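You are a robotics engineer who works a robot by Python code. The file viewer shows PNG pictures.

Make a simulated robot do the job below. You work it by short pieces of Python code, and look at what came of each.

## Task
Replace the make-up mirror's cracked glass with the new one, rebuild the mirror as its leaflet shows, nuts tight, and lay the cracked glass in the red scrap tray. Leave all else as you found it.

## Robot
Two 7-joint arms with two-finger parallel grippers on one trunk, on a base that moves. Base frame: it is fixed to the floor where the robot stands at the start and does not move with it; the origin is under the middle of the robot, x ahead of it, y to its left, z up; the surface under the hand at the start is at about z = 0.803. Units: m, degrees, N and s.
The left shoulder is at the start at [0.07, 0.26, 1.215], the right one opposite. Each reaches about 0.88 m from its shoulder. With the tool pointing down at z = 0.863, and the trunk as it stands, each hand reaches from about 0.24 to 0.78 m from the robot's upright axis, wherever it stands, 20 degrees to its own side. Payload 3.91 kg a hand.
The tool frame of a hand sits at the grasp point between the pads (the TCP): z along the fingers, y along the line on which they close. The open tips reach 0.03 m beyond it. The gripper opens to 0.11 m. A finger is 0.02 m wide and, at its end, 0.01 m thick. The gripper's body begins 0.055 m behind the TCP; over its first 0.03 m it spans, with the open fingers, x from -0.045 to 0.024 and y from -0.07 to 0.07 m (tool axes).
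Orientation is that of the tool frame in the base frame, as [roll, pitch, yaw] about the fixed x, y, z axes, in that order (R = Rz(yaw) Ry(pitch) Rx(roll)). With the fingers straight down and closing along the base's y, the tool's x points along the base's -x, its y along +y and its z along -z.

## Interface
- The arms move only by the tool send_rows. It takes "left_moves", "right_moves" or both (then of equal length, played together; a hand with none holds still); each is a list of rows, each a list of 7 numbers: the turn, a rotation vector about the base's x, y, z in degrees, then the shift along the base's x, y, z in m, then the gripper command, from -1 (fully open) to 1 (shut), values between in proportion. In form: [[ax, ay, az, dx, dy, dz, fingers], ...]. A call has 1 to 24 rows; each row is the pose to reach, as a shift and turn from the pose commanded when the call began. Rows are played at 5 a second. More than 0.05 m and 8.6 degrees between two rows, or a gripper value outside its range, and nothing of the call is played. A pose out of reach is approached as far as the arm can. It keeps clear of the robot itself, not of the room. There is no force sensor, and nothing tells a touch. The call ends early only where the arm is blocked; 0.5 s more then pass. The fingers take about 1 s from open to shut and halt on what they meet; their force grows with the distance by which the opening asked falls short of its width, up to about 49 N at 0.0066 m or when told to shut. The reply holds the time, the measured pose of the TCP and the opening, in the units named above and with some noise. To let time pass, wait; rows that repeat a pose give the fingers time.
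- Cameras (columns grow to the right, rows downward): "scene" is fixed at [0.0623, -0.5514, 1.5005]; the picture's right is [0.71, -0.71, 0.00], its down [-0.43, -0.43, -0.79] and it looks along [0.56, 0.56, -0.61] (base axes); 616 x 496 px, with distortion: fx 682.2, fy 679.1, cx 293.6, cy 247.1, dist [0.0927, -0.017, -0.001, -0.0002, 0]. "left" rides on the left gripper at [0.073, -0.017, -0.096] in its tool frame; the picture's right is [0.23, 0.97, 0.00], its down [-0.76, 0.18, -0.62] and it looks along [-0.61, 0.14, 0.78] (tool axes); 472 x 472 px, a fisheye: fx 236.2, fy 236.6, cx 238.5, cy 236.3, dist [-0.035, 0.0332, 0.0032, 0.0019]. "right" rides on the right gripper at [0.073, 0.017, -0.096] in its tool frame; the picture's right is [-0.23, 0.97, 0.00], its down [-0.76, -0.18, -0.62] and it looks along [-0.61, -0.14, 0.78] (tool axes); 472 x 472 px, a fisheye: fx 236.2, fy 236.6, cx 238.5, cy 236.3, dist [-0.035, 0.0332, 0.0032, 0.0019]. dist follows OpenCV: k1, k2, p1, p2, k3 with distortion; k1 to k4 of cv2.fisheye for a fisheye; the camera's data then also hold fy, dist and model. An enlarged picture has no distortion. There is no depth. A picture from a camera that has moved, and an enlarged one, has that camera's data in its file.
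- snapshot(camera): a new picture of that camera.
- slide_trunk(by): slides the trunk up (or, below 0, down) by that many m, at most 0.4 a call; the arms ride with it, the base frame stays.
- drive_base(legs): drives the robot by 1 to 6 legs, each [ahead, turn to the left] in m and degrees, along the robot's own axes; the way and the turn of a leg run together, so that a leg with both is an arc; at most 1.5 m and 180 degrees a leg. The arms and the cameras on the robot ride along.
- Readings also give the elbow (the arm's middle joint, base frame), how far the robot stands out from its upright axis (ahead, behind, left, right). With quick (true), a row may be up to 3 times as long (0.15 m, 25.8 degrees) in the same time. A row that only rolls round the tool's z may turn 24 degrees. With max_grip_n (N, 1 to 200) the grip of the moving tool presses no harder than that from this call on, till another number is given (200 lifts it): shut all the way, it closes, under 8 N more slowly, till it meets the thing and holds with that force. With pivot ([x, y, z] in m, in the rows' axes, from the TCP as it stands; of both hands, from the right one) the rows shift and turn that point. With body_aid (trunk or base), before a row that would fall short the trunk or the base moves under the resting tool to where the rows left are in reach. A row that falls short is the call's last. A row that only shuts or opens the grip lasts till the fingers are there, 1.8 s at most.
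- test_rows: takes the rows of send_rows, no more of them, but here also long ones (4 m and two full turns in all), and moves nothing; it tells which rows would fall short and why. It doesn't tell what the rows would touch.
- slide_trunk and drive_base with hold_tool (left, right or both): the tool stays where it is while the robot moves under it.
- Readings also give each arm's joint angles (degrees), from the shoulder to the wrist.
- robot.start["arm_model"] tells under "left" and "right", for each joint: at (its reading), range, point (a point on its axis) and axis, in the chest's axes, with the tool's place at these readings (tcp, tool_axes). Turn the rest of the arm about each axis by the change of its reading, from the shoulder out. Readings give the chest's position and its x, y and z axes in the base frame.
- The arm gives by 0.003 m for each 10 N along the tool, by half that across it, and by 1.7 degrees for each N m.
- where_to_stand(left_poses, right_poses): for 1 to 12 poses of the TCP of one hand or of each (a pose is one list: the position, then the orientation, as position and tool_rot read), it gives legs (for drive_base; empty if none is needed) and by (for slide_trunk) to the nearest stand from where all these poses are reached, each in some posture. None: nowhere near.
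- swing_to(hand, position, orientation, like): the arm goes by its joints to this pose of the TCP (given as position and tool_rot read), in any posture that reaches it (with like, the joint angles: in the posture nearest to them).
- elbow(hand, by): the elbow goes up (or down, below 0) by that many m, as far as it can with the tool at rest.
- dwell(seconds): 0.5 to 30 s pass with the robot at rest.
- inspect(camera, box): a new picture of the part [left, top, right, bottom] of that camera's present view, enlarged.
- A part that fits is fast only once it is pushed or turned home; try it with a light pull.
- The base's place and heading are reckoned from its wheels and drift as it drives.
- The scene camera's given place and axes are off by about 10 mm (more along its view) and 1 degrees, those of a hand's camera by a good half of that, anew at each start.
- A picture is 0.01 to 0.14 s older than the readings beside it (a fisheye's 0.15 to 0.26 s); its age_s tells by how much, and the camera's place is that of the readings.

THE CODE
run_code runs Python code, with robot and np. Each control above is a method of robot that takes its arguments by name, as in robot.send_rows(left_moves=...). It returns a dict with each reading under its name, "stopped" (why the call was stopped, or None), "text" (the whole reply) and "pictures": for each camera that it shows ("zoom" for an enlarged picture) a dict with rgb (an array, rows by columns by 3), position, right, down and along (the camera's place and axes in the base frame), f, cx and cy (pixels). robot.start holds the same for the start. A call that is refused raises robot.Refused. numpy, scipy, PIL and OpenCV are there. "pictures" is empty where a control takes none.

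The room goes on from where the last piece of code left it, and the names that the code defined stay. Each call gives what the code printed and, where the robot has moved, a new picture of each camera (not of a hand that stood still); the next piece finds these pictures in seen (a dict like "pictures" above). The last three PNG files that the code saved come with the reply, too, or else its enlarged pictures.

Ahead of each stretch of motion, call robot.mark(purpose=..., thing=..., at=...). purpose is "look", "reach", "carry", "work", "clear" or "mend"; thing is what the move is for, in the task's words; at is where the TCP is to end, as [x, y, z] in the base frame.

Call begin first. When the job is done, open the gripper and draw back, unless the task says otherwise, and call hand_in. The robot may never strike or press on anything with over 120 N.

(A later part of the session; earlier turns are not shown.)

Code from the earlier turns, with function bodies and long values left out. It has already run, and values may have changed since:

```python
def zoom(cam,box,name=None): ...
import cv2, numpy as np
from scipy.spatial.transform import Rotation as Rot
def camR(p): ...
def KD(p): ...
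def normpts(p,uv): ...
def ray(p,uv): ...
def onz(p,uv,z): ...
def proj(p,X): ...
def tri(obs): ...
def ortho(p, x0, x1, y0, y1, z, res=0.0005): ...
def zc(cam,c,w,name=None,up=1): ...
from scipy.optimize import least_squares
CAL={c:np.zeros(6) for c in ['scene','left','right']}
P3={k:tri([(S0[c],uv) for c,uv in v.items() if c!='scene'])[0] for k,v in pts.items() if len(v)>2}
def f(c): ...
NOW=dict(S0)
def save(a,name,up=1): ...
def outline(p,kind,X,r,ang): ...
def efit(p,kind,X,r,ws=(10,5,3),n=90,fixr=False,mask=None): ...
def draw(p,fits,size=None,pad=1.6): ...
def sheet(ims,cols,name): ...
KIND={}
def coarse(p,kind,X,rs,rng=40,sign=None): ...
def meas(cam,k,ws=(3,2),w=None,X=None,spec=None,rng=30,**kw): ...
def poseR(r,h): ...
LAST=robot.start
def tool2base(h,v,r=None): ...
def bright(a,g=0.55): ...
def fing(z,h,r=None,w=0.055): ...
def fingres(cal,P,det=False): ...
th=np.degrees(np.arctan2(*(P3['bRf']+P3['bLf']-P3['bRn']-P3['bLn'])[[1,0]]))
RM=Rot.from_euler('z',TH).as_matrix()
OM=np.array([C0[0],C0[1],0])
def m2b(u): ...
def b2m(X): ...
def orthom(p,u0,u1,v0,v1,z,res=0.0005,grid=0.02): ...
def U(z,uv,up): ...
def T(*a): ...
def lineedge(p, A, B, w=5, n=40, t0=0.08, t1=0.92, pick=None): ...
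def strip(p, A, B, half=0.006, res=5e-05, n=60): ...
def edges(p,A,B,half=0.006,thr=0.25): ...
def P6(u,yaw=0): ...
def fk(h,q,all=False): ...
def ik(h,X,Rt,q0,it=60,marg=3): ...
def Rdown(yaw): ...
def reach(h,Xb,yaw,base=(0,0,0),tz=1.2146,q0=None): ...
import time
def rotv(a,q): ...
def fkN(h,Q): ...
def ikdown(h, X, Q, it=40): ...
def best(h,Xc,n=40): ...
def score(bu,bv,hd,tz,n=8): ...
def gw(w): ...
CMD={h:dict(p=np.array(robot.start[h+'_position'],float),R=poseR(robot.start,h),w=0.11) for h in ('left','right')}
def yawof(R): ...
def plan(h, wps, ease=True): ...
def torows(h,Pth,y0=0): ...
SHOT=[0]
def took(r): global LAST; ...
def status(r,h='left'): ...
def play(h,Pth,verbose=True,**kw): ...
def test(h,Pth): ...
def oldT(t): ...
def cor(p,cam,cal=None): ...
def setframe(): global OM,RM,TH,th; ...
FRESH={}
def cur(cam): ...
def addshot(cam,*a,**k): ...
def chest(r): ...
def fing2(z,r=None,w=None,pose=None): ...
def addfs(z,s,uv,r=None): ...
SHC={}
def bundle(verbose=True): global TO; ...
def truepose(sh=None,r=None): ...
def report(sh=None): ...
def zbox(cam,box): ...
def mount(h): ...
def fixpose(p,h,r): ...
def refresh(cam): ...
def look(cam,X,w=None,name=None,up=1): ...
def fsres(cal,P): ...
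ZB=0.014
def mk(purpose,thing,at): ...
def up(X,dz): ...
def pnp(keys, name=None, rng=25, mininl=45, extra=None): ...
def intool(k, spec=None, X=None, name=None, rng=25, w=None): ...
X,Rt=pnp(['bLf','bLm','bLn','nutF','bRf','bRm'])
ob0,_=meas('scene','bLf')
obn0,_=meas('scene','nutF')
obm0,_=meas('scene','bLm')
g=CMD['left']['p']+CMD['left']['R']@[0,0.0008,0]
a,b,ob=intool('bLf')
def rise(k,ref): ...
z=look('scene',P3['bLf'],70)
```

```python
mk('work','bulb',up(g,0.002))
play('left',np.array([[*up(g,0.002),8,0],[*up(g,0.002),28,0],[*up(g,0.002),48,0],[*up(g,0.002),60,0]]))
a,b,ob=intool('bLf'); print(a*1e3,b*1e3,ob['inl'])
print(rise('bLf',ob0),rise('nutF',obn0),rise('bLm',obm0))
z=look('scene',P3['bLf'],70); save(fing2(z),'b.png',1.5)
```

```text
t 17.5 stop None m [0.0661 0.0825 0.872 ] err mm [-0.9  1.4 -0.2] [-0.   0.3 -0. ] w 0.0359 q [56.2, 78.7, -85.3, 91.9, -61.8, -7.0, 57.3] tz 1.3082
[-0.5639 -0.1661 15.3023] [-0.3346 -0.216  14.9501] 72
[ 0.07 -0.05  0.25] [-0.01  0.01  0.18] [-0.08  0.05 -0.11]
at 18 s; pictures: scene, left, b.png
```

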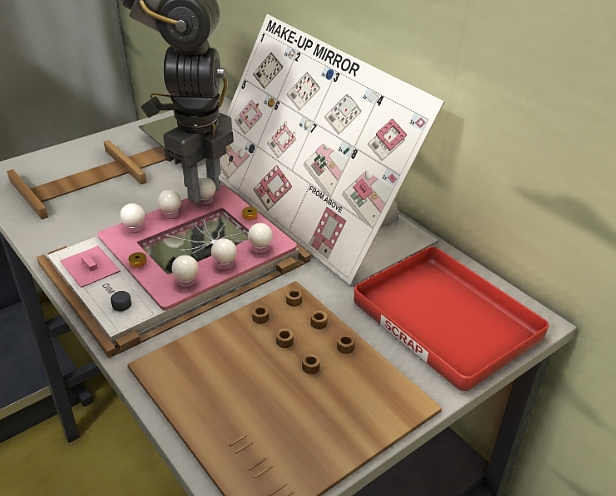

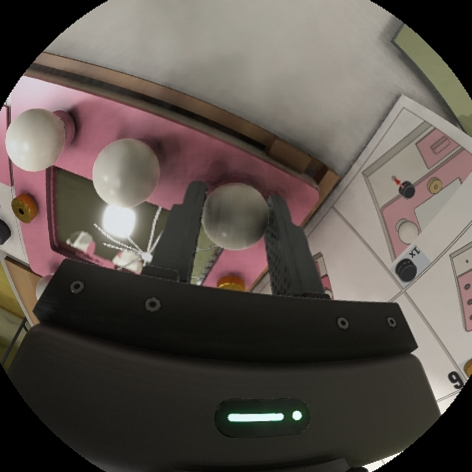

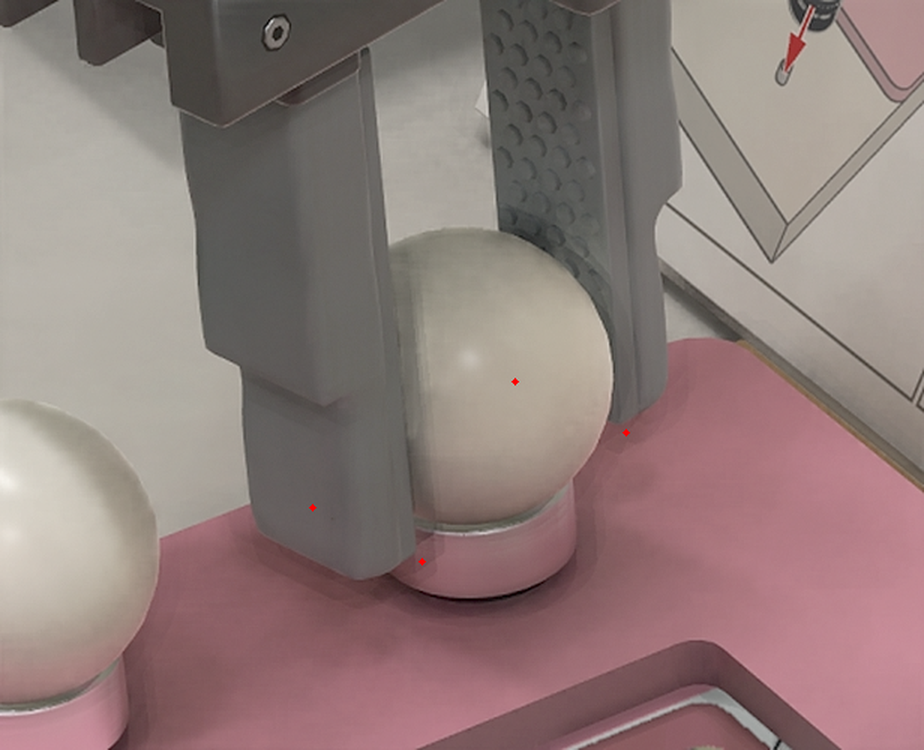

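```python
p=CMD['left']['p'].copy()
mk('work','bulb',up(p,0.007))
play('left',np.array([[*p,0,0],[*up(p,0.002),0,0],[*up(p,0.0045),0,0],[*up(p,0.007),0,0]]),max_grip_n=22)
a,b,ob=intool('bLf'); print(a*1e3,b*1e3,ob['inl'])
print(rise('bLf',ob0),rise('nutF',obn0),rise('bLm',obm0))
z=look('scene',P3['bLf'],70); save(fing2(z),'b.png',1.5)
```

```text
t 18.6 stop None m [0.0669 0.0815 0.8799] err mm [-0.3  0.3  0.7] [0.1 0.1 0.2] w 0.0358 q [56.8, 79.0, -84.8, 92.6, -63.0, -7.1, 58.1] tz 1.3082
[-0.5635 -0.4563 22.4939] [-0.892  -0.3862 23.0314] 24
[ 0.59 -0.45  6.07] [ 0.38 -0.33  0.07] [ 0.35 -0.23 -0.12]
at 19 s; pictures: scene, left, b.png
```

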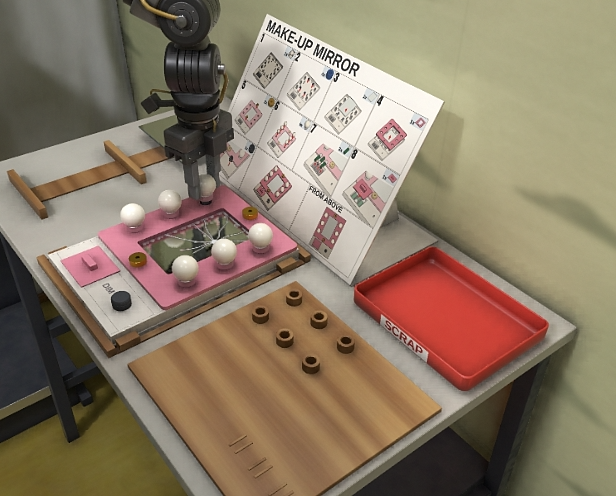

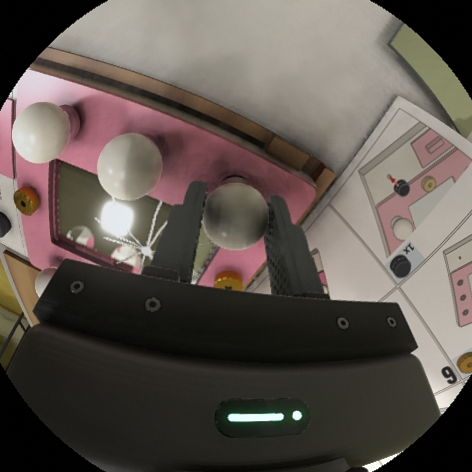

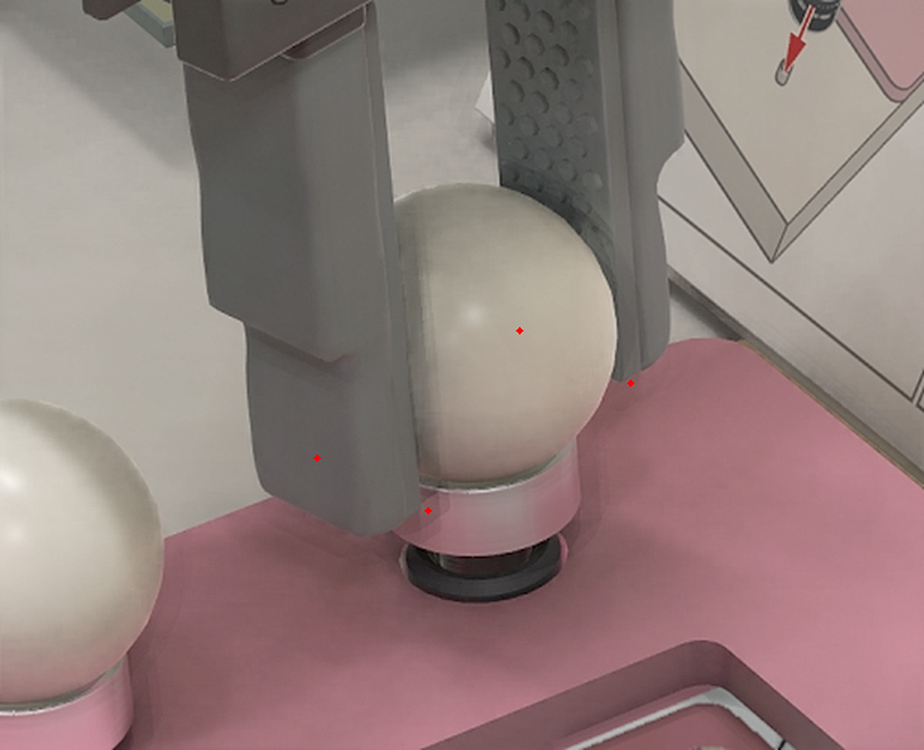

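```python
p=CMD['left']['p'].copy()
mk('carry','bulb',up(p,0.066))
play('left',plan('left',[dict(p=up(p,0.015),v=0.012),dict(p=up(p,0.066),v=0.03)]))
Xb=tool2base('left',[0,0,0.015])
a,b,ob=intool('bLf',X=Xb); print(a*1e3,b*1e3,ob['inl'])
z=look('scene',up(Xb,-0.02),50); save(bright(z['rgb'],0.7),'a.png',1.5); zbulb=z
z=look('scene',up(P3['bLf'],-0.027),30); save(bright(z['rgb'],0.5),'b.png',1.5)
z=look('left',up(P3['bLf'],-0.027),79); save(bright(z['rgb'],0.5),'c.png',1.5)
```

```text
t 19.9 stop None m [0.0682 0.0833 0.9456] err mm [1.3 1.9 0.4] [-0.   0.2  0.1] w 0.0358 q [62.9, 83.1, -79.6, 98.7, -74.3, -5.4, 60.9] tz 1.3082
[-0.2714 -0.2247 14.8558] [-0.2162 -0.2367 14.771 ] 68
at 20 s; pictures: scene, left, a.png, b.png, c.png
```

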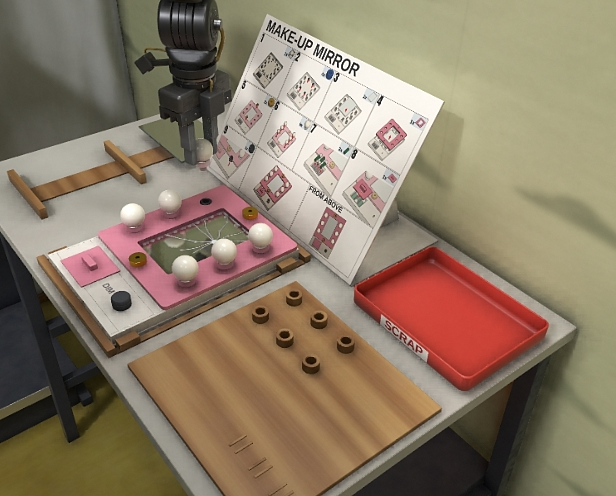

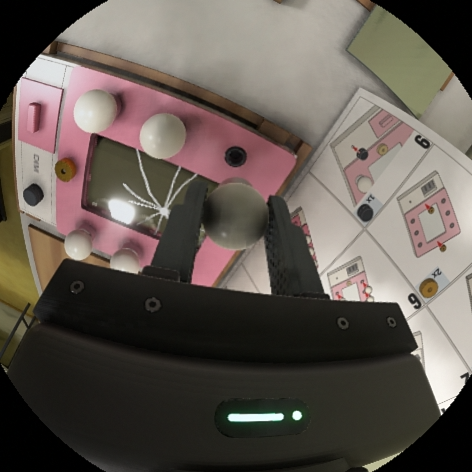

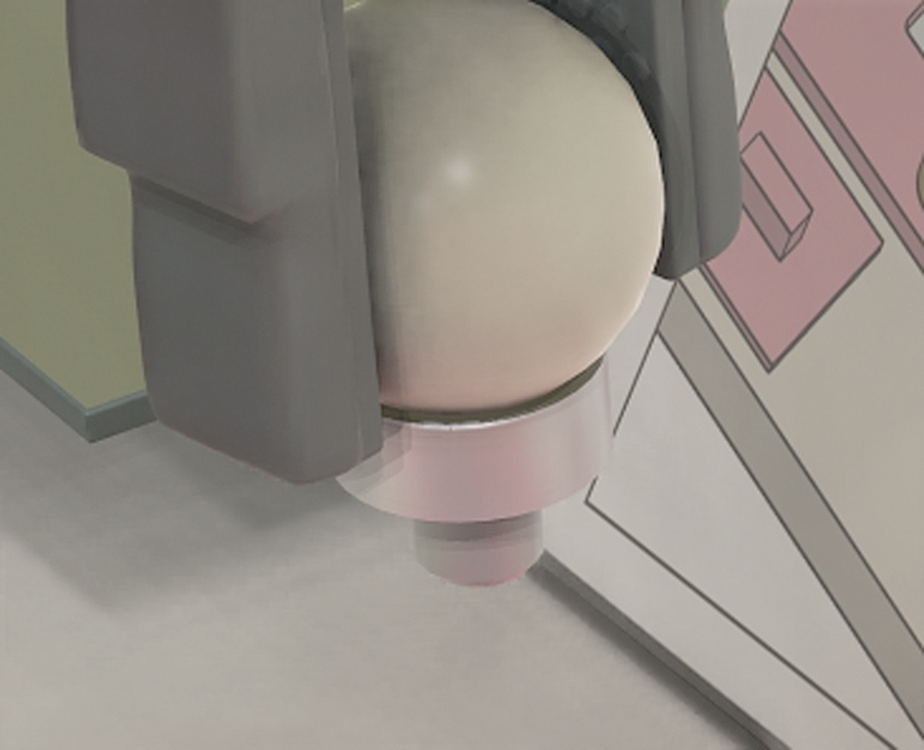

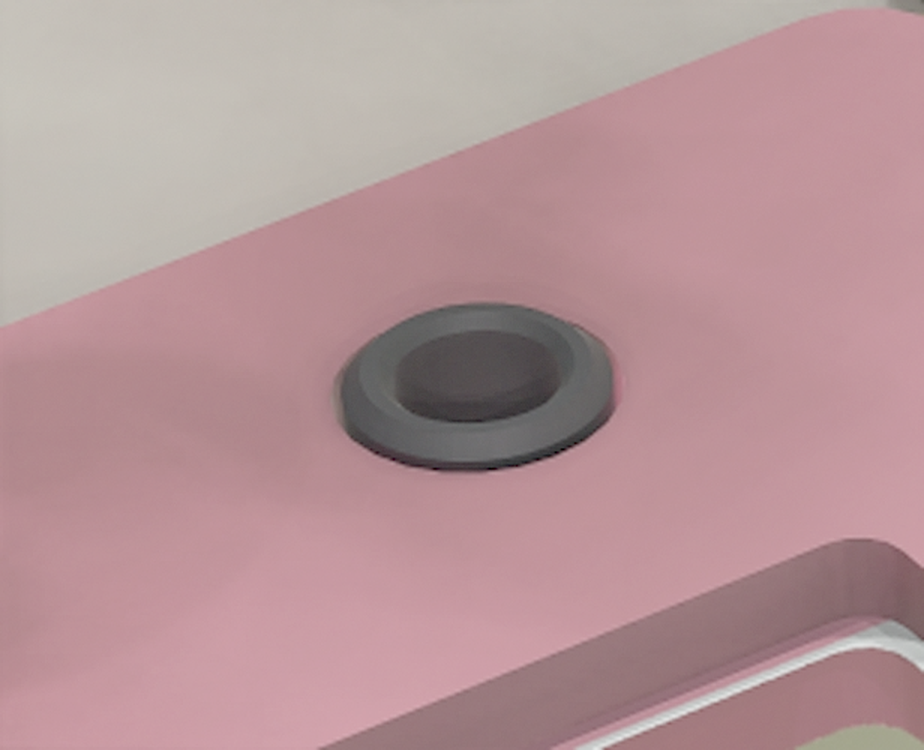

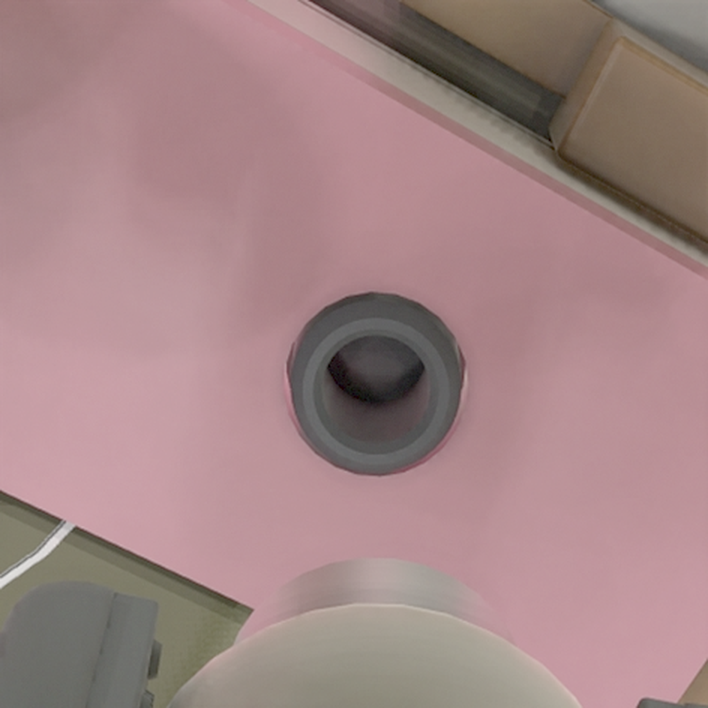

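```python
LOC={k:b2m(P3[k]) for k in P3 if k[0]=='b' or k[:3]=='nut'}
for k in LOC: print(k,LOC[k],end=' ')
OM0,RM0,th0=OM.copy(),RM.copy(),th   # table frame stays as it is
MP=np.zeros(3)  # mirror shift in table axes (u,v,yaw)
def loc2b(L,mp=None):
    mp=MP if mp is None else mp
    return m2b(Rot.from_euler('z',mp[2]).apply(L)+[mp[0],mp[1],0])
def mirrorpose(keys,mininl=45,verbose=True):
    global MP
    A=[];B=[]
    for k in keys:
        ob,im=meas('scene',k,rng=12)
        if ob is None or ob['inl']<mininl or abs(ob['r']/KIND[k][1]-1)>0.04: print('skip',k); continue
        A.append(LOC[k]);B.append(onz(cor(ob['p'],'scene'),ob['uv'],LOC[k][2]))
    A=np.array(A);B=np.array(B)
    o=least_squares(lambda m:np.r_[((loc2b(A,m)-B)[:,:2]/1e-4).ravel(),(m[2]-MP[2])/0.005],MP,x_scale=1e-3,loss='soft_l1')
    MP=o.x
    for k in LOC: P3[k]=loc2b(LOC[k])
    if verbose: print('mirror shift mm',(MP[:2]*1e3).round(2),'deg',np.degrees(MP[2]).round(3),'res',np.abs(o.fun[:-1]).max().round(1)/10)
mirrorpose(['bLm','bLn','bRf','bRm','bRn','nutF','nutN'])
X,Rt=pnp(['bLm','bLn','bRn','bRm','nutN'],'a.png')
def held(r=0.0188,guess=(0,0,0.014),name=None):
    sh=SHC['left'+str(SHOT[0])]; X,Rt=truepose(sh)
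    a,b,ob=intool('bLf',X=tool2base('left',guess))
    obs,im=meas('scene','bLf',X=X+Rt@b,rng=15)
    if name: save(im,name,3)
    B,e=tri([(cor(ob['p'],'left',CAL['left']+sh),ob['uv']),(cor(obs['p'],'scene'),obs['uv'])])
    print('in tool by size',(b*1e3).round(1),'by tri',(Rt.T@(B-X)*1e3).round(1),'miss',e,'inl',ob['inl'],obs['inl'],'r scene',round(obs['r'],5))
    return B
B=held(name='b.png')
q=cor(zbulb,'scene')
for nm,uv,rad in (('stem bottom front',(478,586),0.0059),('collar bottom front',(476,521),0.0125)):
    d=ray(q,(np.array(uv)+.5)/1.5-.5)[0]; o=q['position']; hd=d[:2]/np.linalg.norm(d[:2]); t=((B-o)[:2]@hd-rad)/(d[:2]@hd); print(nm,(o+t*d-B)*1e3)
D=np.linalg.norm(B-q['position']); print('stem dia',(543-415)/1.5/q['f']*D*0.98,'collar',(613-337)/1.5/q['f']*D*0.98)
```

```text
nutN [-0.1019  0.0001  0.841 ] bRn [-0.066  -0.0818  0.8567] bRm [ 0.     -0.0818  0.8567] bRf [ 0.0659 -0.0818  0.8567] bLn [-0.0659  0.0818  0.8567] bLm [0.     0.0819 0.8567] bLf [0.0659 0.0818 0.8567] nutF [ 0.1018 -0.      0.841 ] mirror shift mm [ 0.46 -0.18] deg -0.058 res 0.09
pnp ['bLm', 'bLn', 'bRn', 'bRm', 'nutN'] res 0.6
true m [0.0667 0.082  0.9449] true-cmd mm (mirror axes) [-0.5  0.8 -0.3] true-read [-1.5 -1.3 -0.7] rot [-0.02  0.15 -0.03]
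in tool by size [-0.2 -0.2 14.8] by tri [-0.4 -0.1 14.9] miss [0.0002, 0.0002] inl 65 46 r scene 0.01883
stem bottom front [ -3.6862  -4.61   -36.4042]
collar bottom front [ -7.3907 -10.0824 -25.5815]
stem dia 0.011314631349792747 collar 0.024397173847990613
at 20 s; pictures: a.png, b.png
```

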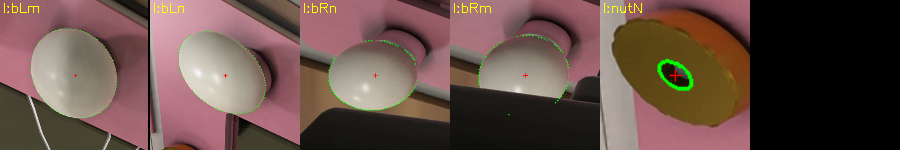

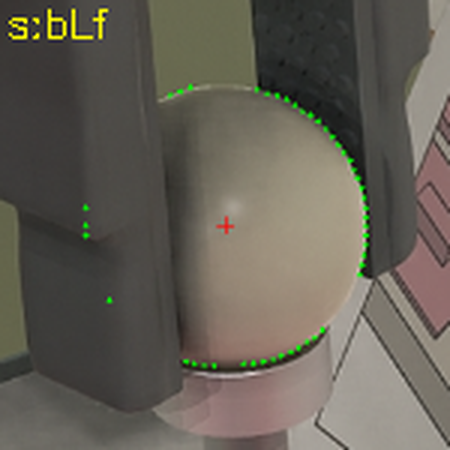

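```python
BIAS=np.array([-0.0007,0.0007,-0.0002])  # true - commanded, table axes
def cmdfor(X,yaw,intool_=(0,0,0)): return np.array(X)-Rdown(th+yaw)@np.array(intool_)-RM@BIAS
YAW=[285.0]
def go(wps,**kw):
    # wps with 'yaw' in table axes
    w2=[]
    for w in wps:
        w=dict(w)
        if 'yaw' in w: w['dyaw']=w.pop('yaw')-YAW[0]
        w2.append(w)
    Pth=plan('left',w2,ease=kw.pop('ease',True))
    if kw.pop('dry',False): print(len(Pth),'rows'); return test('left',Pth)
    r=play('left',Pth,**kw); YAW[0]+=Pth[-1,3]; return r
YAW[0]=(yawof(CMD['left']['R'])-th)%360; print(YAW)
BT=np.array([-0.0003,-0.00015,0.01485])
hov=cmdfor(up(P3['h6'],0.0365+0.004),225,BT); p=CMD['left']['p']
wps=[dict(p=[hov[0],hov[1],p[2]],yaw=225,b=0.05),dict(p=hov,v=0.02)]
go(wps,dry=True)
```

```text
[np.float64(285.0247659352365)]
13 rows
every row is in reach
at 20 s; pictures: scene
```

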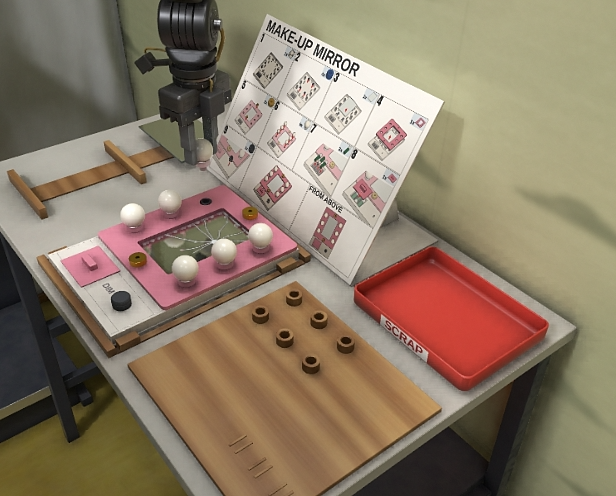

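```python
HE=lambda: (lambda t,M:(t+M@CAL['left'][3:],M@Rot.from_rotvec(CAL['left'][:3]).as_matrix()))(*mount('left'))
def camat(z,X,Rt):
    t,M=HE(); q=dict(z); q['position']=X+Rt@t; q['right'],q['down'],q['along']=(Rt@M).T; return q
def hmeas(X,Rt,Xp,spec,rng=20,w=None,ws=(4,2),**kw):
    # measure a feature in the left camera, given the hand's assumed pose
    base=camat(cur('left'),X,Rt); c=proj(base,Xp)
    if not(12<c[0]<460 and 12<c[1]<460) or np.hypot(c[0]-238,c[1]-236)>255: return None
    d=np.linalg.norm(Xp-base['position']); w=w or max(79,236*spec[1]*3.0/d)
    c=np.clip(c,w/2,472-w/2)
    z=robot.inspect(camera='left',box=[int(round(a)) for a in (c[0]-w/2,c[1]-w/2,c[0]+w/2,c[1]+w/2)])['pictures']['zoom']
    q=camat(z,X,Rt); X1=coarse(q,spec[0],Xp,spec[2],rng); ft=efit(q,spec[0],X1,spec[1],ws=ws,**kw)
    if ft is None: return None
    n=np.r_[normpts(z,ft['uv'])[0],1]; ft['n']=n/np.linalg.norm(n); ft['im']=draw(q,[ft],150,pad=1.6 if spec[1]>0.005 else 4.5); ft['q']=q
    return ft
def smeas(Xp,spec,rng=15,w=None,ws=(3,2),**kw):
    z=look('scene',Xp,w); q=cor(z,'scene'); X1=coarse(q,spec[0],Xp,spec[2],rng); ft=efit(q,spec[0],X1,spec[1],ws=ws,**kw)
    if ft is None: return None
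    ft['d']=ray(q,ft['uv'])[0]; ft['o']=q['position']; ft['im']=draw(q,[ft],150,pad=1.6 if spec[1]>0.005 else 4.5); ft['q']=q
    return ft
SB=('s',0.0188,[(0.0188,0)])
LOG=[]
def locate(keys,heldspec=None,guess=None,name='a.png',mininl=40,hz=None,sigz=0.0006,scene=True):
    X0=CMD['left']['p']+RM@BIAS; R0=CMD['left']['R']; t,M=HE(); L=[];ims=[]
    for k in keys:
        ft=hmeas(X0,R0,P3[k],KIND[k])
        if ft and ft['inl']>=mininl and abs(ft['r']/KIND[k][1]-1)<0.05 and np.linalg.norm(ft['X']-P3[k])<0.004: L.append((k,ft)); ims.append(ft['im'])
    hh=hs=None
    if heldspec:
        hh=hmeas(X0,R0,X0+R0@guess,heldspec); 
        if hh: ims.append(hh['im'])
        if scene:
            hs=smeas(X0+R0@guess,heldspec)
            if hs and (hs['inl']<35 or abs(hs['r']/heldspec[1]-1)>0.04): hs=None
            if hs: ims.append(hs['im'])
    def un(x): return X0+x[:3],Rot.from_rotvec(x[3:6]).as_matrix()@R0,(np.array(guess)+x[6:9] if heldspec else None)
    def res(x):
        X,Rt,b=un(x); r=[x[:3]/[0.001,0.001,sigz],x[3:6]/0.003]; o=X+Rt@t
        for k,ft in L:
            v=(Rt@M).T@(P3[k]-o); r.append((v-ft['n']*(v@ft['n']))/0.00012)
        if heldspec:
            r.append(x[6:9]/0.003)
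            if hh:
                v=M.T@(b-t); r.append((v-hh['n']*(v@hh['n']))/0.0001)
                if heldspec[0]=='s': r.append([(np.linalg.norm(v)-heldspec[1]/hh['ang'])/0.0004])
            if hs: v=X+Rt@b-hs['o']; r.append((v-hs['d']*(v@hs['d']))/0.00015)
        return np.concatenate(r)
    o=least_squares(res,np.zeros(9 if heldspec else 6),x_scale=1e-3,loss='soft_l1',f_scale=3); X,Rt,b=un(o.x)
    dv=(X-CMD['left']['p'])@RM; LOG.append((b2m(X),dv))
    print('loc',[k for k,_ in L],'hand' if hh else '','scene' if hs else '','res %.1f'%np.abs(o.fun[6:]).max() if len(o.fun)>6 else '','true-cmd',(dv*1e3).round(1),'rot',(np.degrees(o.x[3:6])@RM).round(2),'held',None if b is None else (b*1e3).round(1))
    if name and ims: sheet(ims,6,name)
    return X,Rt,b
mk('carry','bulb',hov); go(wps)
X,Rt,b=locate(['h5','h4','h2','h3','h1','bRf','bRm'],SB,BT)
print('stem-holder mm',((X+Rt@(b+[0,0,0.0365])-P3['h6'])@RM*1e3).round(1))
z=look('scene',up(P3['h6'],0.02),70); save(bright(z['rgb'],0.7),'b.png',1.5)
```

```text
t 22.9 stop None m [ 0.0508 -0.3055  0.8777] err mm [0.1 0.6 0.7] [-0.  -0.1  0.2] w 0.0358 q [79.8, 28.6, -107.7, 81.7, -66.3, -5.8, 39.7] tz 1.3109
loc ['h4', 'h2', 'h1'] hand scene res 2.2 true-cmd [-0.5  0.8  0.8] rot [0.39 0.08 0.15] held [-0.8 -0.  15.6]
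stem-holder mm [-0.2  0.   4.2]
at 23 s; pictures: scene, left, a.png, b.png
```

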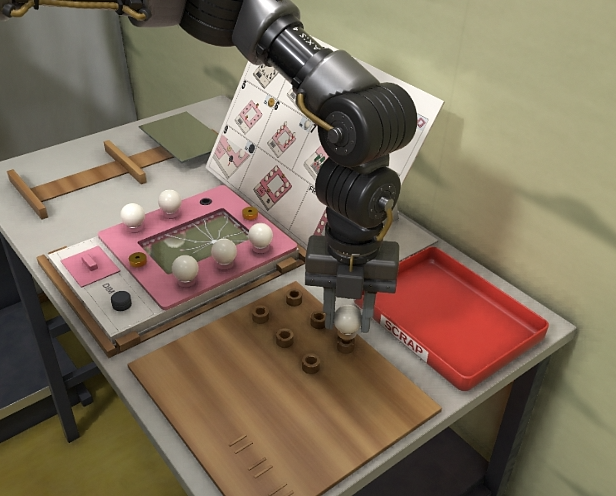

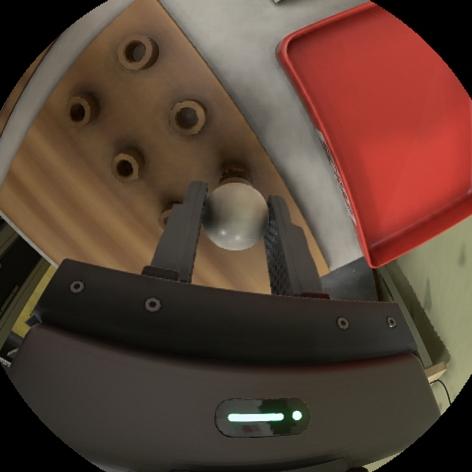

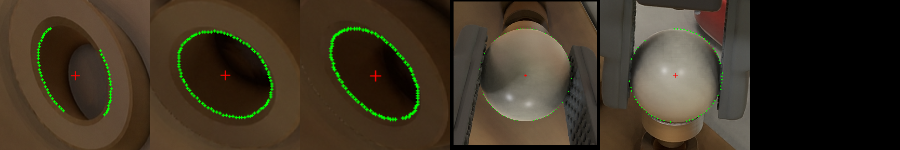

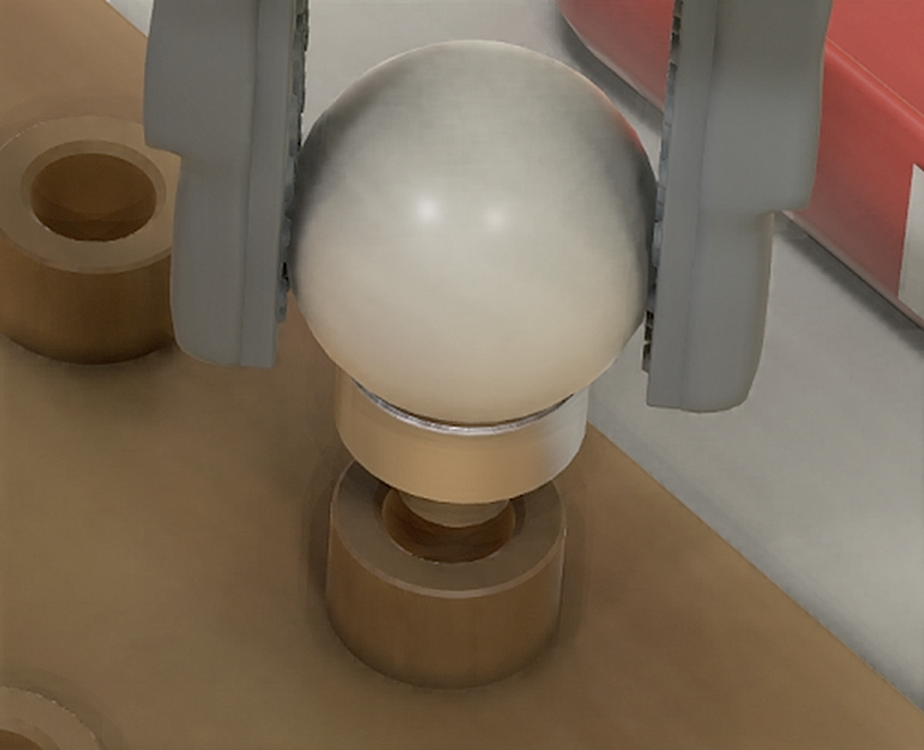

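```python
p=CMD['left']['p']+RM@[0.0002,0,-0.0149]
mk('carry','bulb',p); go([dict(p=p,v=0.007)],ease=False)
z=look('scene',up(P3['h6'],0.02),70); save(bright(z['rgb'],0.7),'b.png',1)
X,Rt,b=locate(['h5','h4','h2','h1'],SB,b)
print('centre-holder mm',((X+Rt@b-P3['h6'])@RM*1e3).round(1))
```

```text
t 24.0 stop None m [ 0.0514 -0.3044  0.8626] err mm [0.7 1.6 0.5] [-0.2 -0.1  0.2] w 0.0358 q [78.4, 28.1, -108.0, 79.9, -65.0, -6.2, 38.6] tz 1.311
loc ['h4', 'h2', 'h1'] hand scene res 1.1 true-cmd [-0.6  0.9  0.6] rot [0.09 0.01 0.12] held [-0.3 -0.2 14.9]
centre-holder mm [ 0.3  0.2 26.3]
at 24 s; pictures: scene, left, b.png, a.png
```

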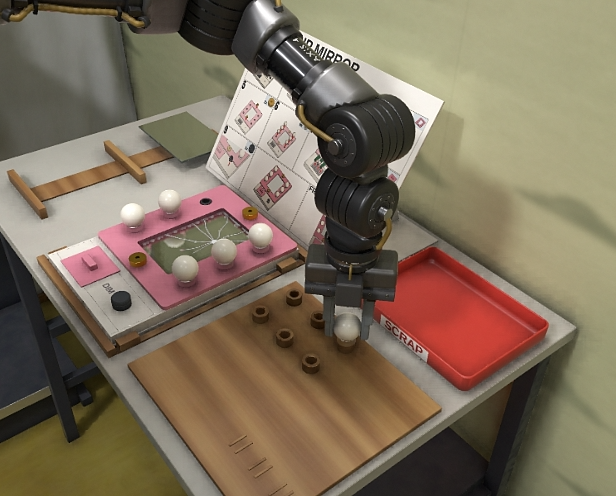

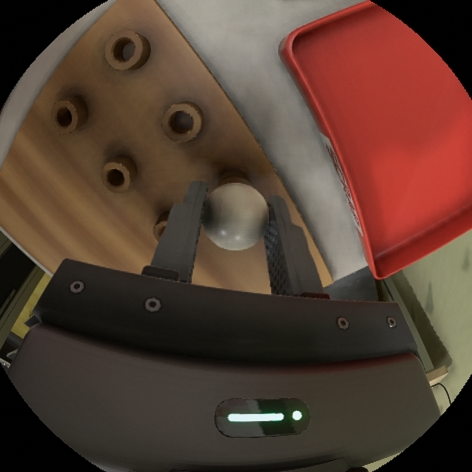

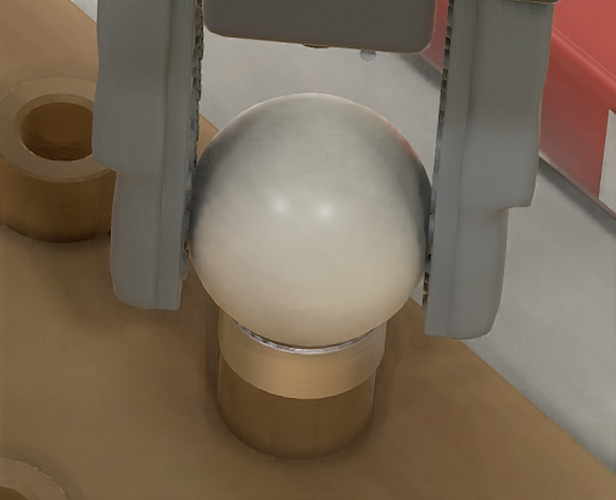

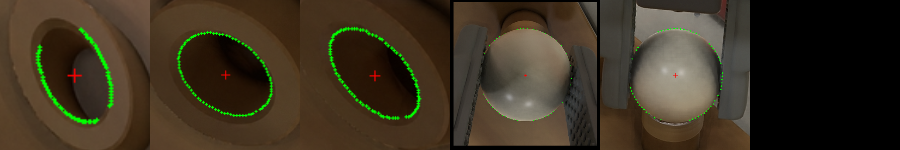

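```python
ZT=0.925   # travel height of the TCP, empty
def settle(): time.sleep(0.5); FRESH.clear()
def release_and_reach(target,thing,yaw=225,w=0.054,w0=0.052,zt=ZT,it=(0,0,ZB)):
    p=CMD['left']['p'].copy(); g=cmdfor(target,yaw,it)
    mk('clear','bulb' if w0>0.05 else thing,up(p,0.0))
    play('left',np.array([[*p,0,w0]]),verbose=False)
    mk('reach',thing,g)
    go([dict(p=[p[0],p[1],zt],v=0.03,b=0.02),dict(p=[g[0],g[1],zt],yaw=yaw,w=w,b=0.02),dict(p=g,v=0.02)])
    settle(); return g
g=release_and_reach(P3['bLm'],'bulb')
a,b,ob=intool('bLm'); print(a*1e3,b*1e3,ob['inl'])
X,Rt,_=locate(['bLm','bLn','nutF','nutN','bRf'])
print('bulb in tool',Rt.T@(P3['bLm']-X)*1e3)
ft=smeas(up(P3['h6'],0.0256),SB); print('in holder',(ft['X']-P3['h6'])@RM*1e3,ft['inl'],ft['r'])
```

```text
t 28.0 stop None m [0.0007 0.0826 0.8702] err mm [-0.3  1.7 -0.7] [-0.1 -0.1  0. ] w 0.0535 q [77.6, 84.1, -115.6, 107.3, -53.5, -11.7, 5.9] tz 1.3055
[-0.1043  0.4932 13.9047] [-0.1355  0.5003 13.9524] 82
loc ['bLm', 'nutF']   res 0.2 true-cmd [-0.9  1.4  0.1] rot [-0.06 -0.08 -0.02] held None
bulb in tool [-0.3449  0.5574 14.2711]
in holder [ 0.3753  0.2651 26.0546] 85 0.01890895375807743
at 28 s; pictures: scene, left, a.png
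```

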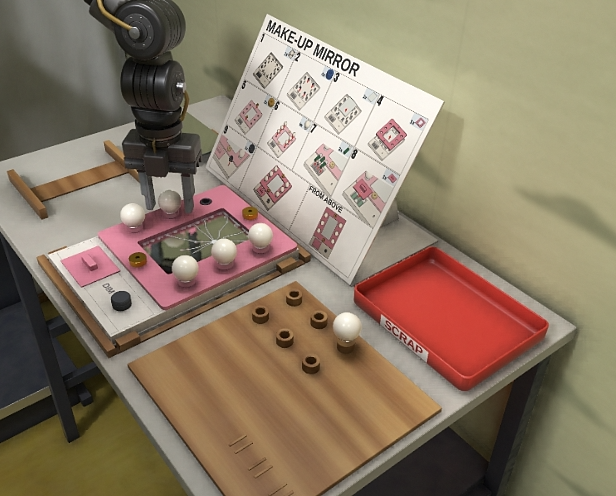

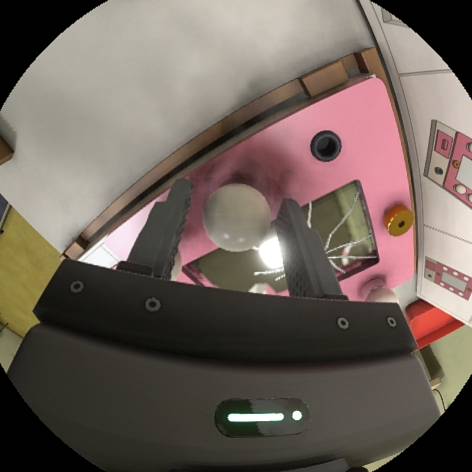

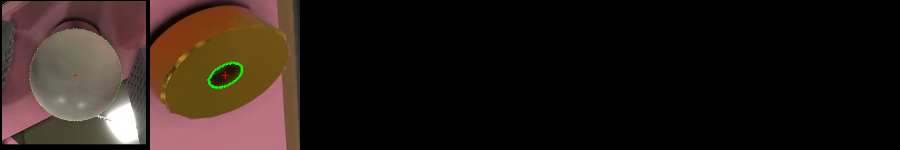

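```python
def grip(b,force,y0=-0.0002,x0=0):
    g=CMD['left']['p']+CMD['left']['R']@[b[0]-x0,b[1]-y0,0]
    play('left',np.array([[*g,0,CMD['left']['w']-0.008],[*g,0,0.0]]),max_grip_n=force); return g
mk('work','bulb',up(g,0.008))
g=grip(a,22)
go([dict(p=up(g,0.008),v=0.003)],ease=False); settle()
X,Rt,b=locate(['nutF','nutN'],SB,[0,0,0.014],sigz=0.004)
print('bulb rise',(X+Rt@b-P3['bLm'])@RM*1e3)
mirrorpose(['bLn','bRf','bRm','bRn','nutF','nutN'])
z=look('scene',P3['bLm'],70); save(z['rgb'],'b.png',1)
```

```text
t 29.4 stop None m [0.0012 0.0802 0.8714] err mm [-0.6 -0.2  0.5] [-0.1 -0.1 -0.1] w 0.0347 q [77.5, 84.0, -115.5, 107.2, -53.6, -11.6, 6.0] tz 1.3055
t 31.1 stop None m [0.0012 0.081  0.8778] err mm [-0.4  0.6 -1.1] [0.1 0.1 0. ] w 0.0347 q [78.4, 84.5, -114.7, 108.2, -55.6, -11.7, 6.7] tz 1.3054
loc ['nutF'] hand scene res 0.3 true-cmd [-1.1  0.2 -1. ] rot [-0.03 -0.03 -0.01] held [ 0.5 -0.2 13.9]
bulb rise [ 0.2434 -0.5786  7.3528]
mirror shift mm [ 0.46 -0.04] deg -0.021 res 0.09
at 31 s; pictures: scene, left, a.png, b.png
```

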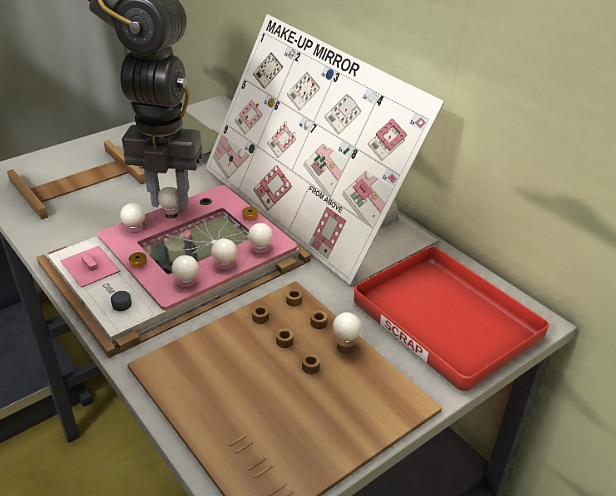

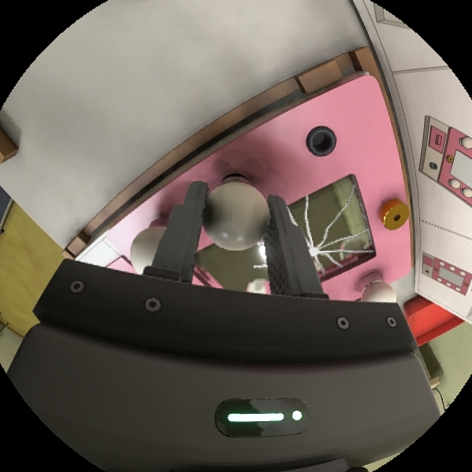

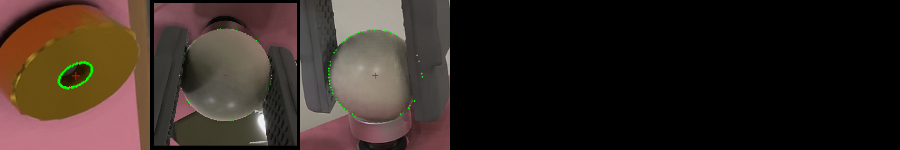

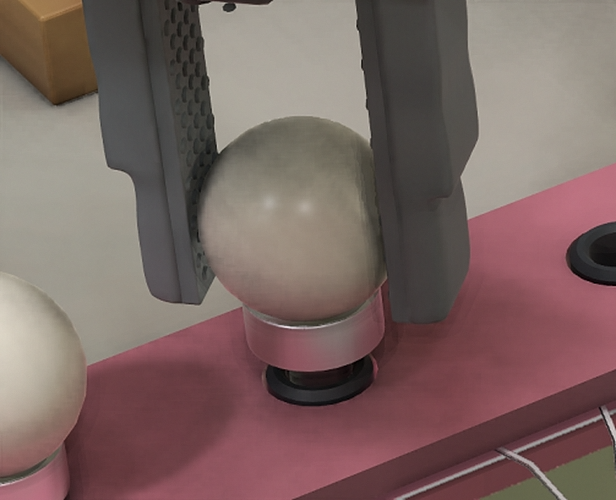

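```python
BIAS=np.array([-0.0007,0.0008,0.0])
ZC=0.943
FULL={'h6'}
def carry_to_holder(hk,b):
    p=CMD['left']['p'].copy(); hov=cmdfor(up(P3[hk],0.0365+0.004),225,b)
    mk('carry','bulb',up(hov,-0.015))
    go([dict(p=up(p,0.016),v=0.008),dict(p=[p[0],p[1],ZC],v=0.03,b=0.015),dict(p=[hov[0],hov[1],ZC],b=0.015),dict(p=hov,v=0.02)]); settle()
    X,Rt,b=locate([k for k in ['h1','h2','h3','h4','h5','h6'] if k not in FULL and k!=hk]+[k for k in ['bRf','bRm','bRn'] if k not in GONE],SB,b)
    e=(X+Rt@(b+[0,0,0.0365])-P3[hk]); print('stem-holder mm',(e@RM*1e3).round(1))
    z=look('scene',up(P3[hk],0.02),70); save(bright(z['rgb'],0.7),'b.png',1)
    assert np.abs(e[:2]).max()<0.002 and abs(e[2]-0.004)<0.0015
    p=CMD['left']['p']-e+[0,0,-0.0106]
    go([dict(p=[p[0],p[1],CMD['left']['p'][2]-0.003],v=0.004),dict(p=p,v=0.007)],ease=False); settle()
    ft=smeas(up(P3[hk],0.026),SB); d=(ft['X']-P3[hk])@RM*1e3; print('in holder',d.round(1),ft['inl'])
    z=look('scene',up(P3[hk],0.02),70); save(bright(z['rgb'],0.7),'c.png',1)
    assert abs(d[2]-26)<1.5
    FULL.add(hk)
GONE={'bLf','bLm'}
carry_to_holder('h3',b)
```

```text
t 34.9 stop None m [-0.0087 -0.3081  0.8758] err mm [ 0.7 -1.4 -0.1] [-0.1  0.1  0. ] w 0.0347 q [80.5, 28.3, -110.4, 94.8, -65.6, -10.3, 52.1] tz 1.3102
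loc ['h1', 'h2'] hand scene res 1.7 true-cmd [-1.  -0.4  0.9] rot [ 0.37 -0.02 -0.12] held [ 0.2 -0.2 14.3]
stem-holder mm [-0.5 -1.2  4.5]
t 35.8 stop None m [-0.0101 -0.3056  0.8614] err mm [-1.1  0.2  0.7] [-0.1  0.1  0. ] w 0.0347 q [79.0, 28.0, -110.8, 92.9, -64.4, -10.9, 50.5] tz 1.3103
in holder [ 0.7  0.5 26.8] 54
at 36 s; pictures: scene, left, a.png, b.png, c.png
```

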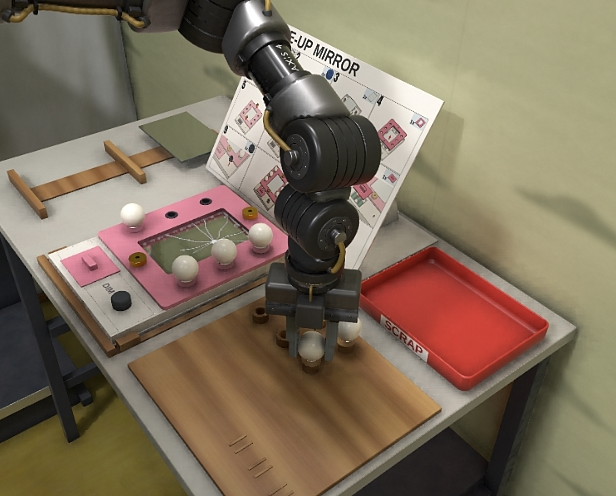

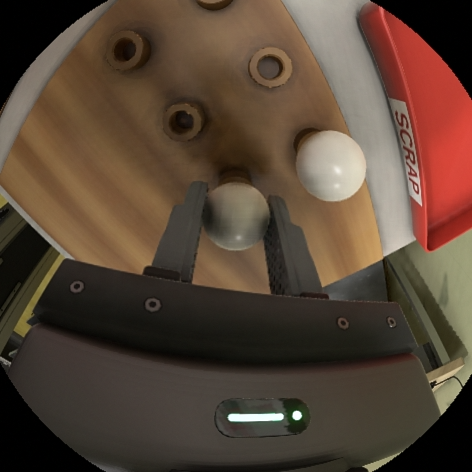

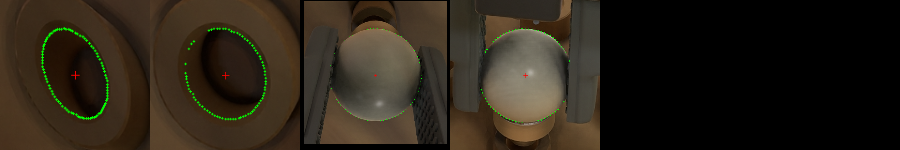

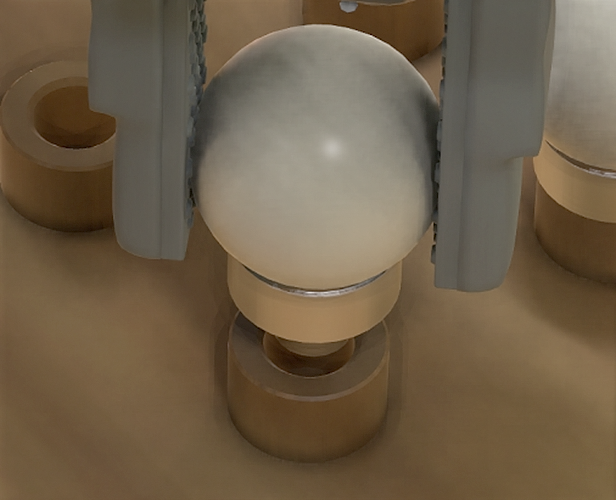

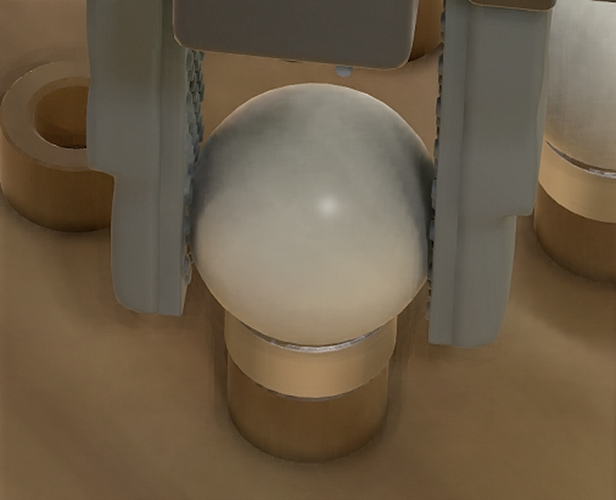

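```python
def plan(h,wps,ease=True):
    c=CMD[h]; K=[np.r_[c['p'],0,c['w']]]; V=[];B=[0]
    for w in wps:
        K.append(np.r_[w.get('p',K[-1][:3]),w.get('dyaw',K[-1][3]),w.get('w',K[-1][4])]); V.append(w.get('v',0.045)); B.append(w.get('b',0))
    B[-1]=0; D=[K[0]];DV=[]
    def seg(a,b,v,n=30):
        for t in np.linspace(0,1,n+1)[1:]: D.append(a+(b-a)*t); DV.append(v)
    cur_=K[0]
    for i in range(1,len(K)):
        if B[i]>0:
            l0=np.linalg.norm((K[i]-K[i-1])[:3]); l1=np.linalg.norm((K[i+1]-K[i])[:3])
            a=K[i]+(K[i-1]-K[i])*min(.5,B[i]/max(l0,1e-9)); b=K[i]+(K[i+1]-K[i])*min(.5,B[i]/max(l1,1e-9))
            seg(cur_,a,V[i-1])
            for t in np.linspace(0,1,21)[1:]: D.append((1-t)**2*a+2*t*(1-t)*K[i]+t*t*b); DV.append(V[i-1]*(1-t)+V[i]*t)
            cur_=b
        else: seg(cur_,K[i],V[i-1]); cur_=K[i]
    D=np.array(D); d=np.diff(D,axis=0)
    dt=np.max([np.linalg.norm(d[:,:3],axis=1)/np.array(DV),np.abs(d[:,3])/8.3,np.abs(d[:,4])/0.022],0)+1e-9
    s=np.r_[0,np.cumsum(dt)]; L=s[-1]
    if ease and L>1.2:
        n=int(np.ceil(L-1.05))+3; st=np.ones(n); st[0]=0.65; st[-2]=0.37; st[-1]=0.03
    else: st=np.ones(max(1,int(np.ceil(L-1e-4))))
    tt=np.cumsum(st)/st.sum()*L
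    return np.array([np.interp(tt,s,D[:,j]) for j in range(5)]).T
def pull_bulb(k):
    a,b,ob=intool(k); print('before grip',(a*1e3).round(1),(b*1e3).round(1),ob['inl'])
    assert ob['inl']>45 and np.abs(a-[0,0,ZB]).max()<0.003
    mk('work','bulb',up(CMD['left']['p'],0.016))
    grip(a,22); GONE.add(k); assert 0.033<LAST['left_gripper_width']<0.038
    return np.array([0,-0.0002,a[2]])
release_and_reach(P3['bLn'],'bulb')
b=pull_bulb('bLn')
_c=carry_to_holder
def carry_to_holder(hk,b):
    p=CMD['left']['p'].copy(); hov=cmdfor(up(P3[hk],0.0365+0.004),225,b)
    mk('carry','bulb',up(hov,-0.015))
    go([dict(p=up(p,0.008),v=0.004),dict(p=up(p,0.018),v=0.01),dict(p=[p[0],p[1],ZC],v=0.03,b=0.015),dict(p=[hov[0],hov[1],ZC],b=0.015),dict(p=hov,v=0.02)]); settle()
    X,Rt,b=locate([k for k in ['h1','h2','h3','h4','h5','h6'] if k not in FULL and k!=hk]+[k for k in ['bRf','bRm','bRn'] if k not in GONE]+['nutF','nutN'],SB,b)
    e=(X+Rt@(b+[0,0,0.0365])-P3[hk]); print('stem-holder mm',(e@RM*1e3).round(1))
    z=look('scene',up(P3[hk],0.02),70); save(bright(z['rgb'],0.7),'b.png',1)
    assert np.abs(e[:2]).max()<0.002 and abs(e[2]-0.004)<0.0015
    p=CMD['left']['p']-e+[0,0,-0.0106]
    go([dict(p=[p[0],p[1],CMD['left']['p'][2]-0.003],v=0.004),dict(p=p,v=0.007)],ease=False); settle()
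    ft=smeas(up(P3[hk],0.026),SB); d=(ft['X']-P3[hk])@RM*1e3; print('in holder',d.round(1),ft['inl'])
    z=look('scene',up(P3[hk],0.02),70); save(bright(z['rgb'],0.7),'c.png',1)
    assert abs(d[2]-26)<1.5
    FULL.add(hk)
carry_to_holder('h5',b)
```

```text
t 39.8 stop None m [-0.0637  0.0821  0.8702] err mm [ 1.2  0.9 -0.5] [-0.1  0.1  0. ] w 0.0528 q [76.2, 88.4, -119.5, 119.0, -50.7, -19.6, 9.9] tz 1.3063
before grip [ 0.3 -0.2 14.5] [ 1.  -0.4 13.4] 81
t 41.8 stop None m [-0.0644  0.0814  0.8711] err mm [0.1 0.1 0.4] [0.1 0.3 0. ] w 0.0348 q [76.1, 88.4, -119.4, 119.0, -50.8, -19.5, 9.9] tz 1.3063
t 45.7 stop None m [ 0.051  -0.248   0.8781] err mm [0.4 0.5 1.7] [-0.1  0.   0. ] w 0.0348 q [80.9, 37.1, -109.6, 90.2, -64.7, -7.3, 39.1] tz 1.3067
loc ['h1', 'h4'] hand scene res 1.9 true-cmd [-1.   0.6  0.2] rot [-0.1  -0.01 -0.08] held [ 1.1 -0.3 13.4]
stem-holder mm [0.4 0.5 5.3]
t 46.8 stop None m [ 0.0507 -0.2483  0.8617] err mm [0.5 0.7 1.2] [-0.1  0.   0. ] w 0.0348 q [79.2, 36.3, -109.9, 88.2, -63.2, -7.8, 37.8] tz 1.3067
in holder [ 0.2  0.1 26.2] 36
at 47 s; pictures: scene, left, a.png, b.png, c.png
```

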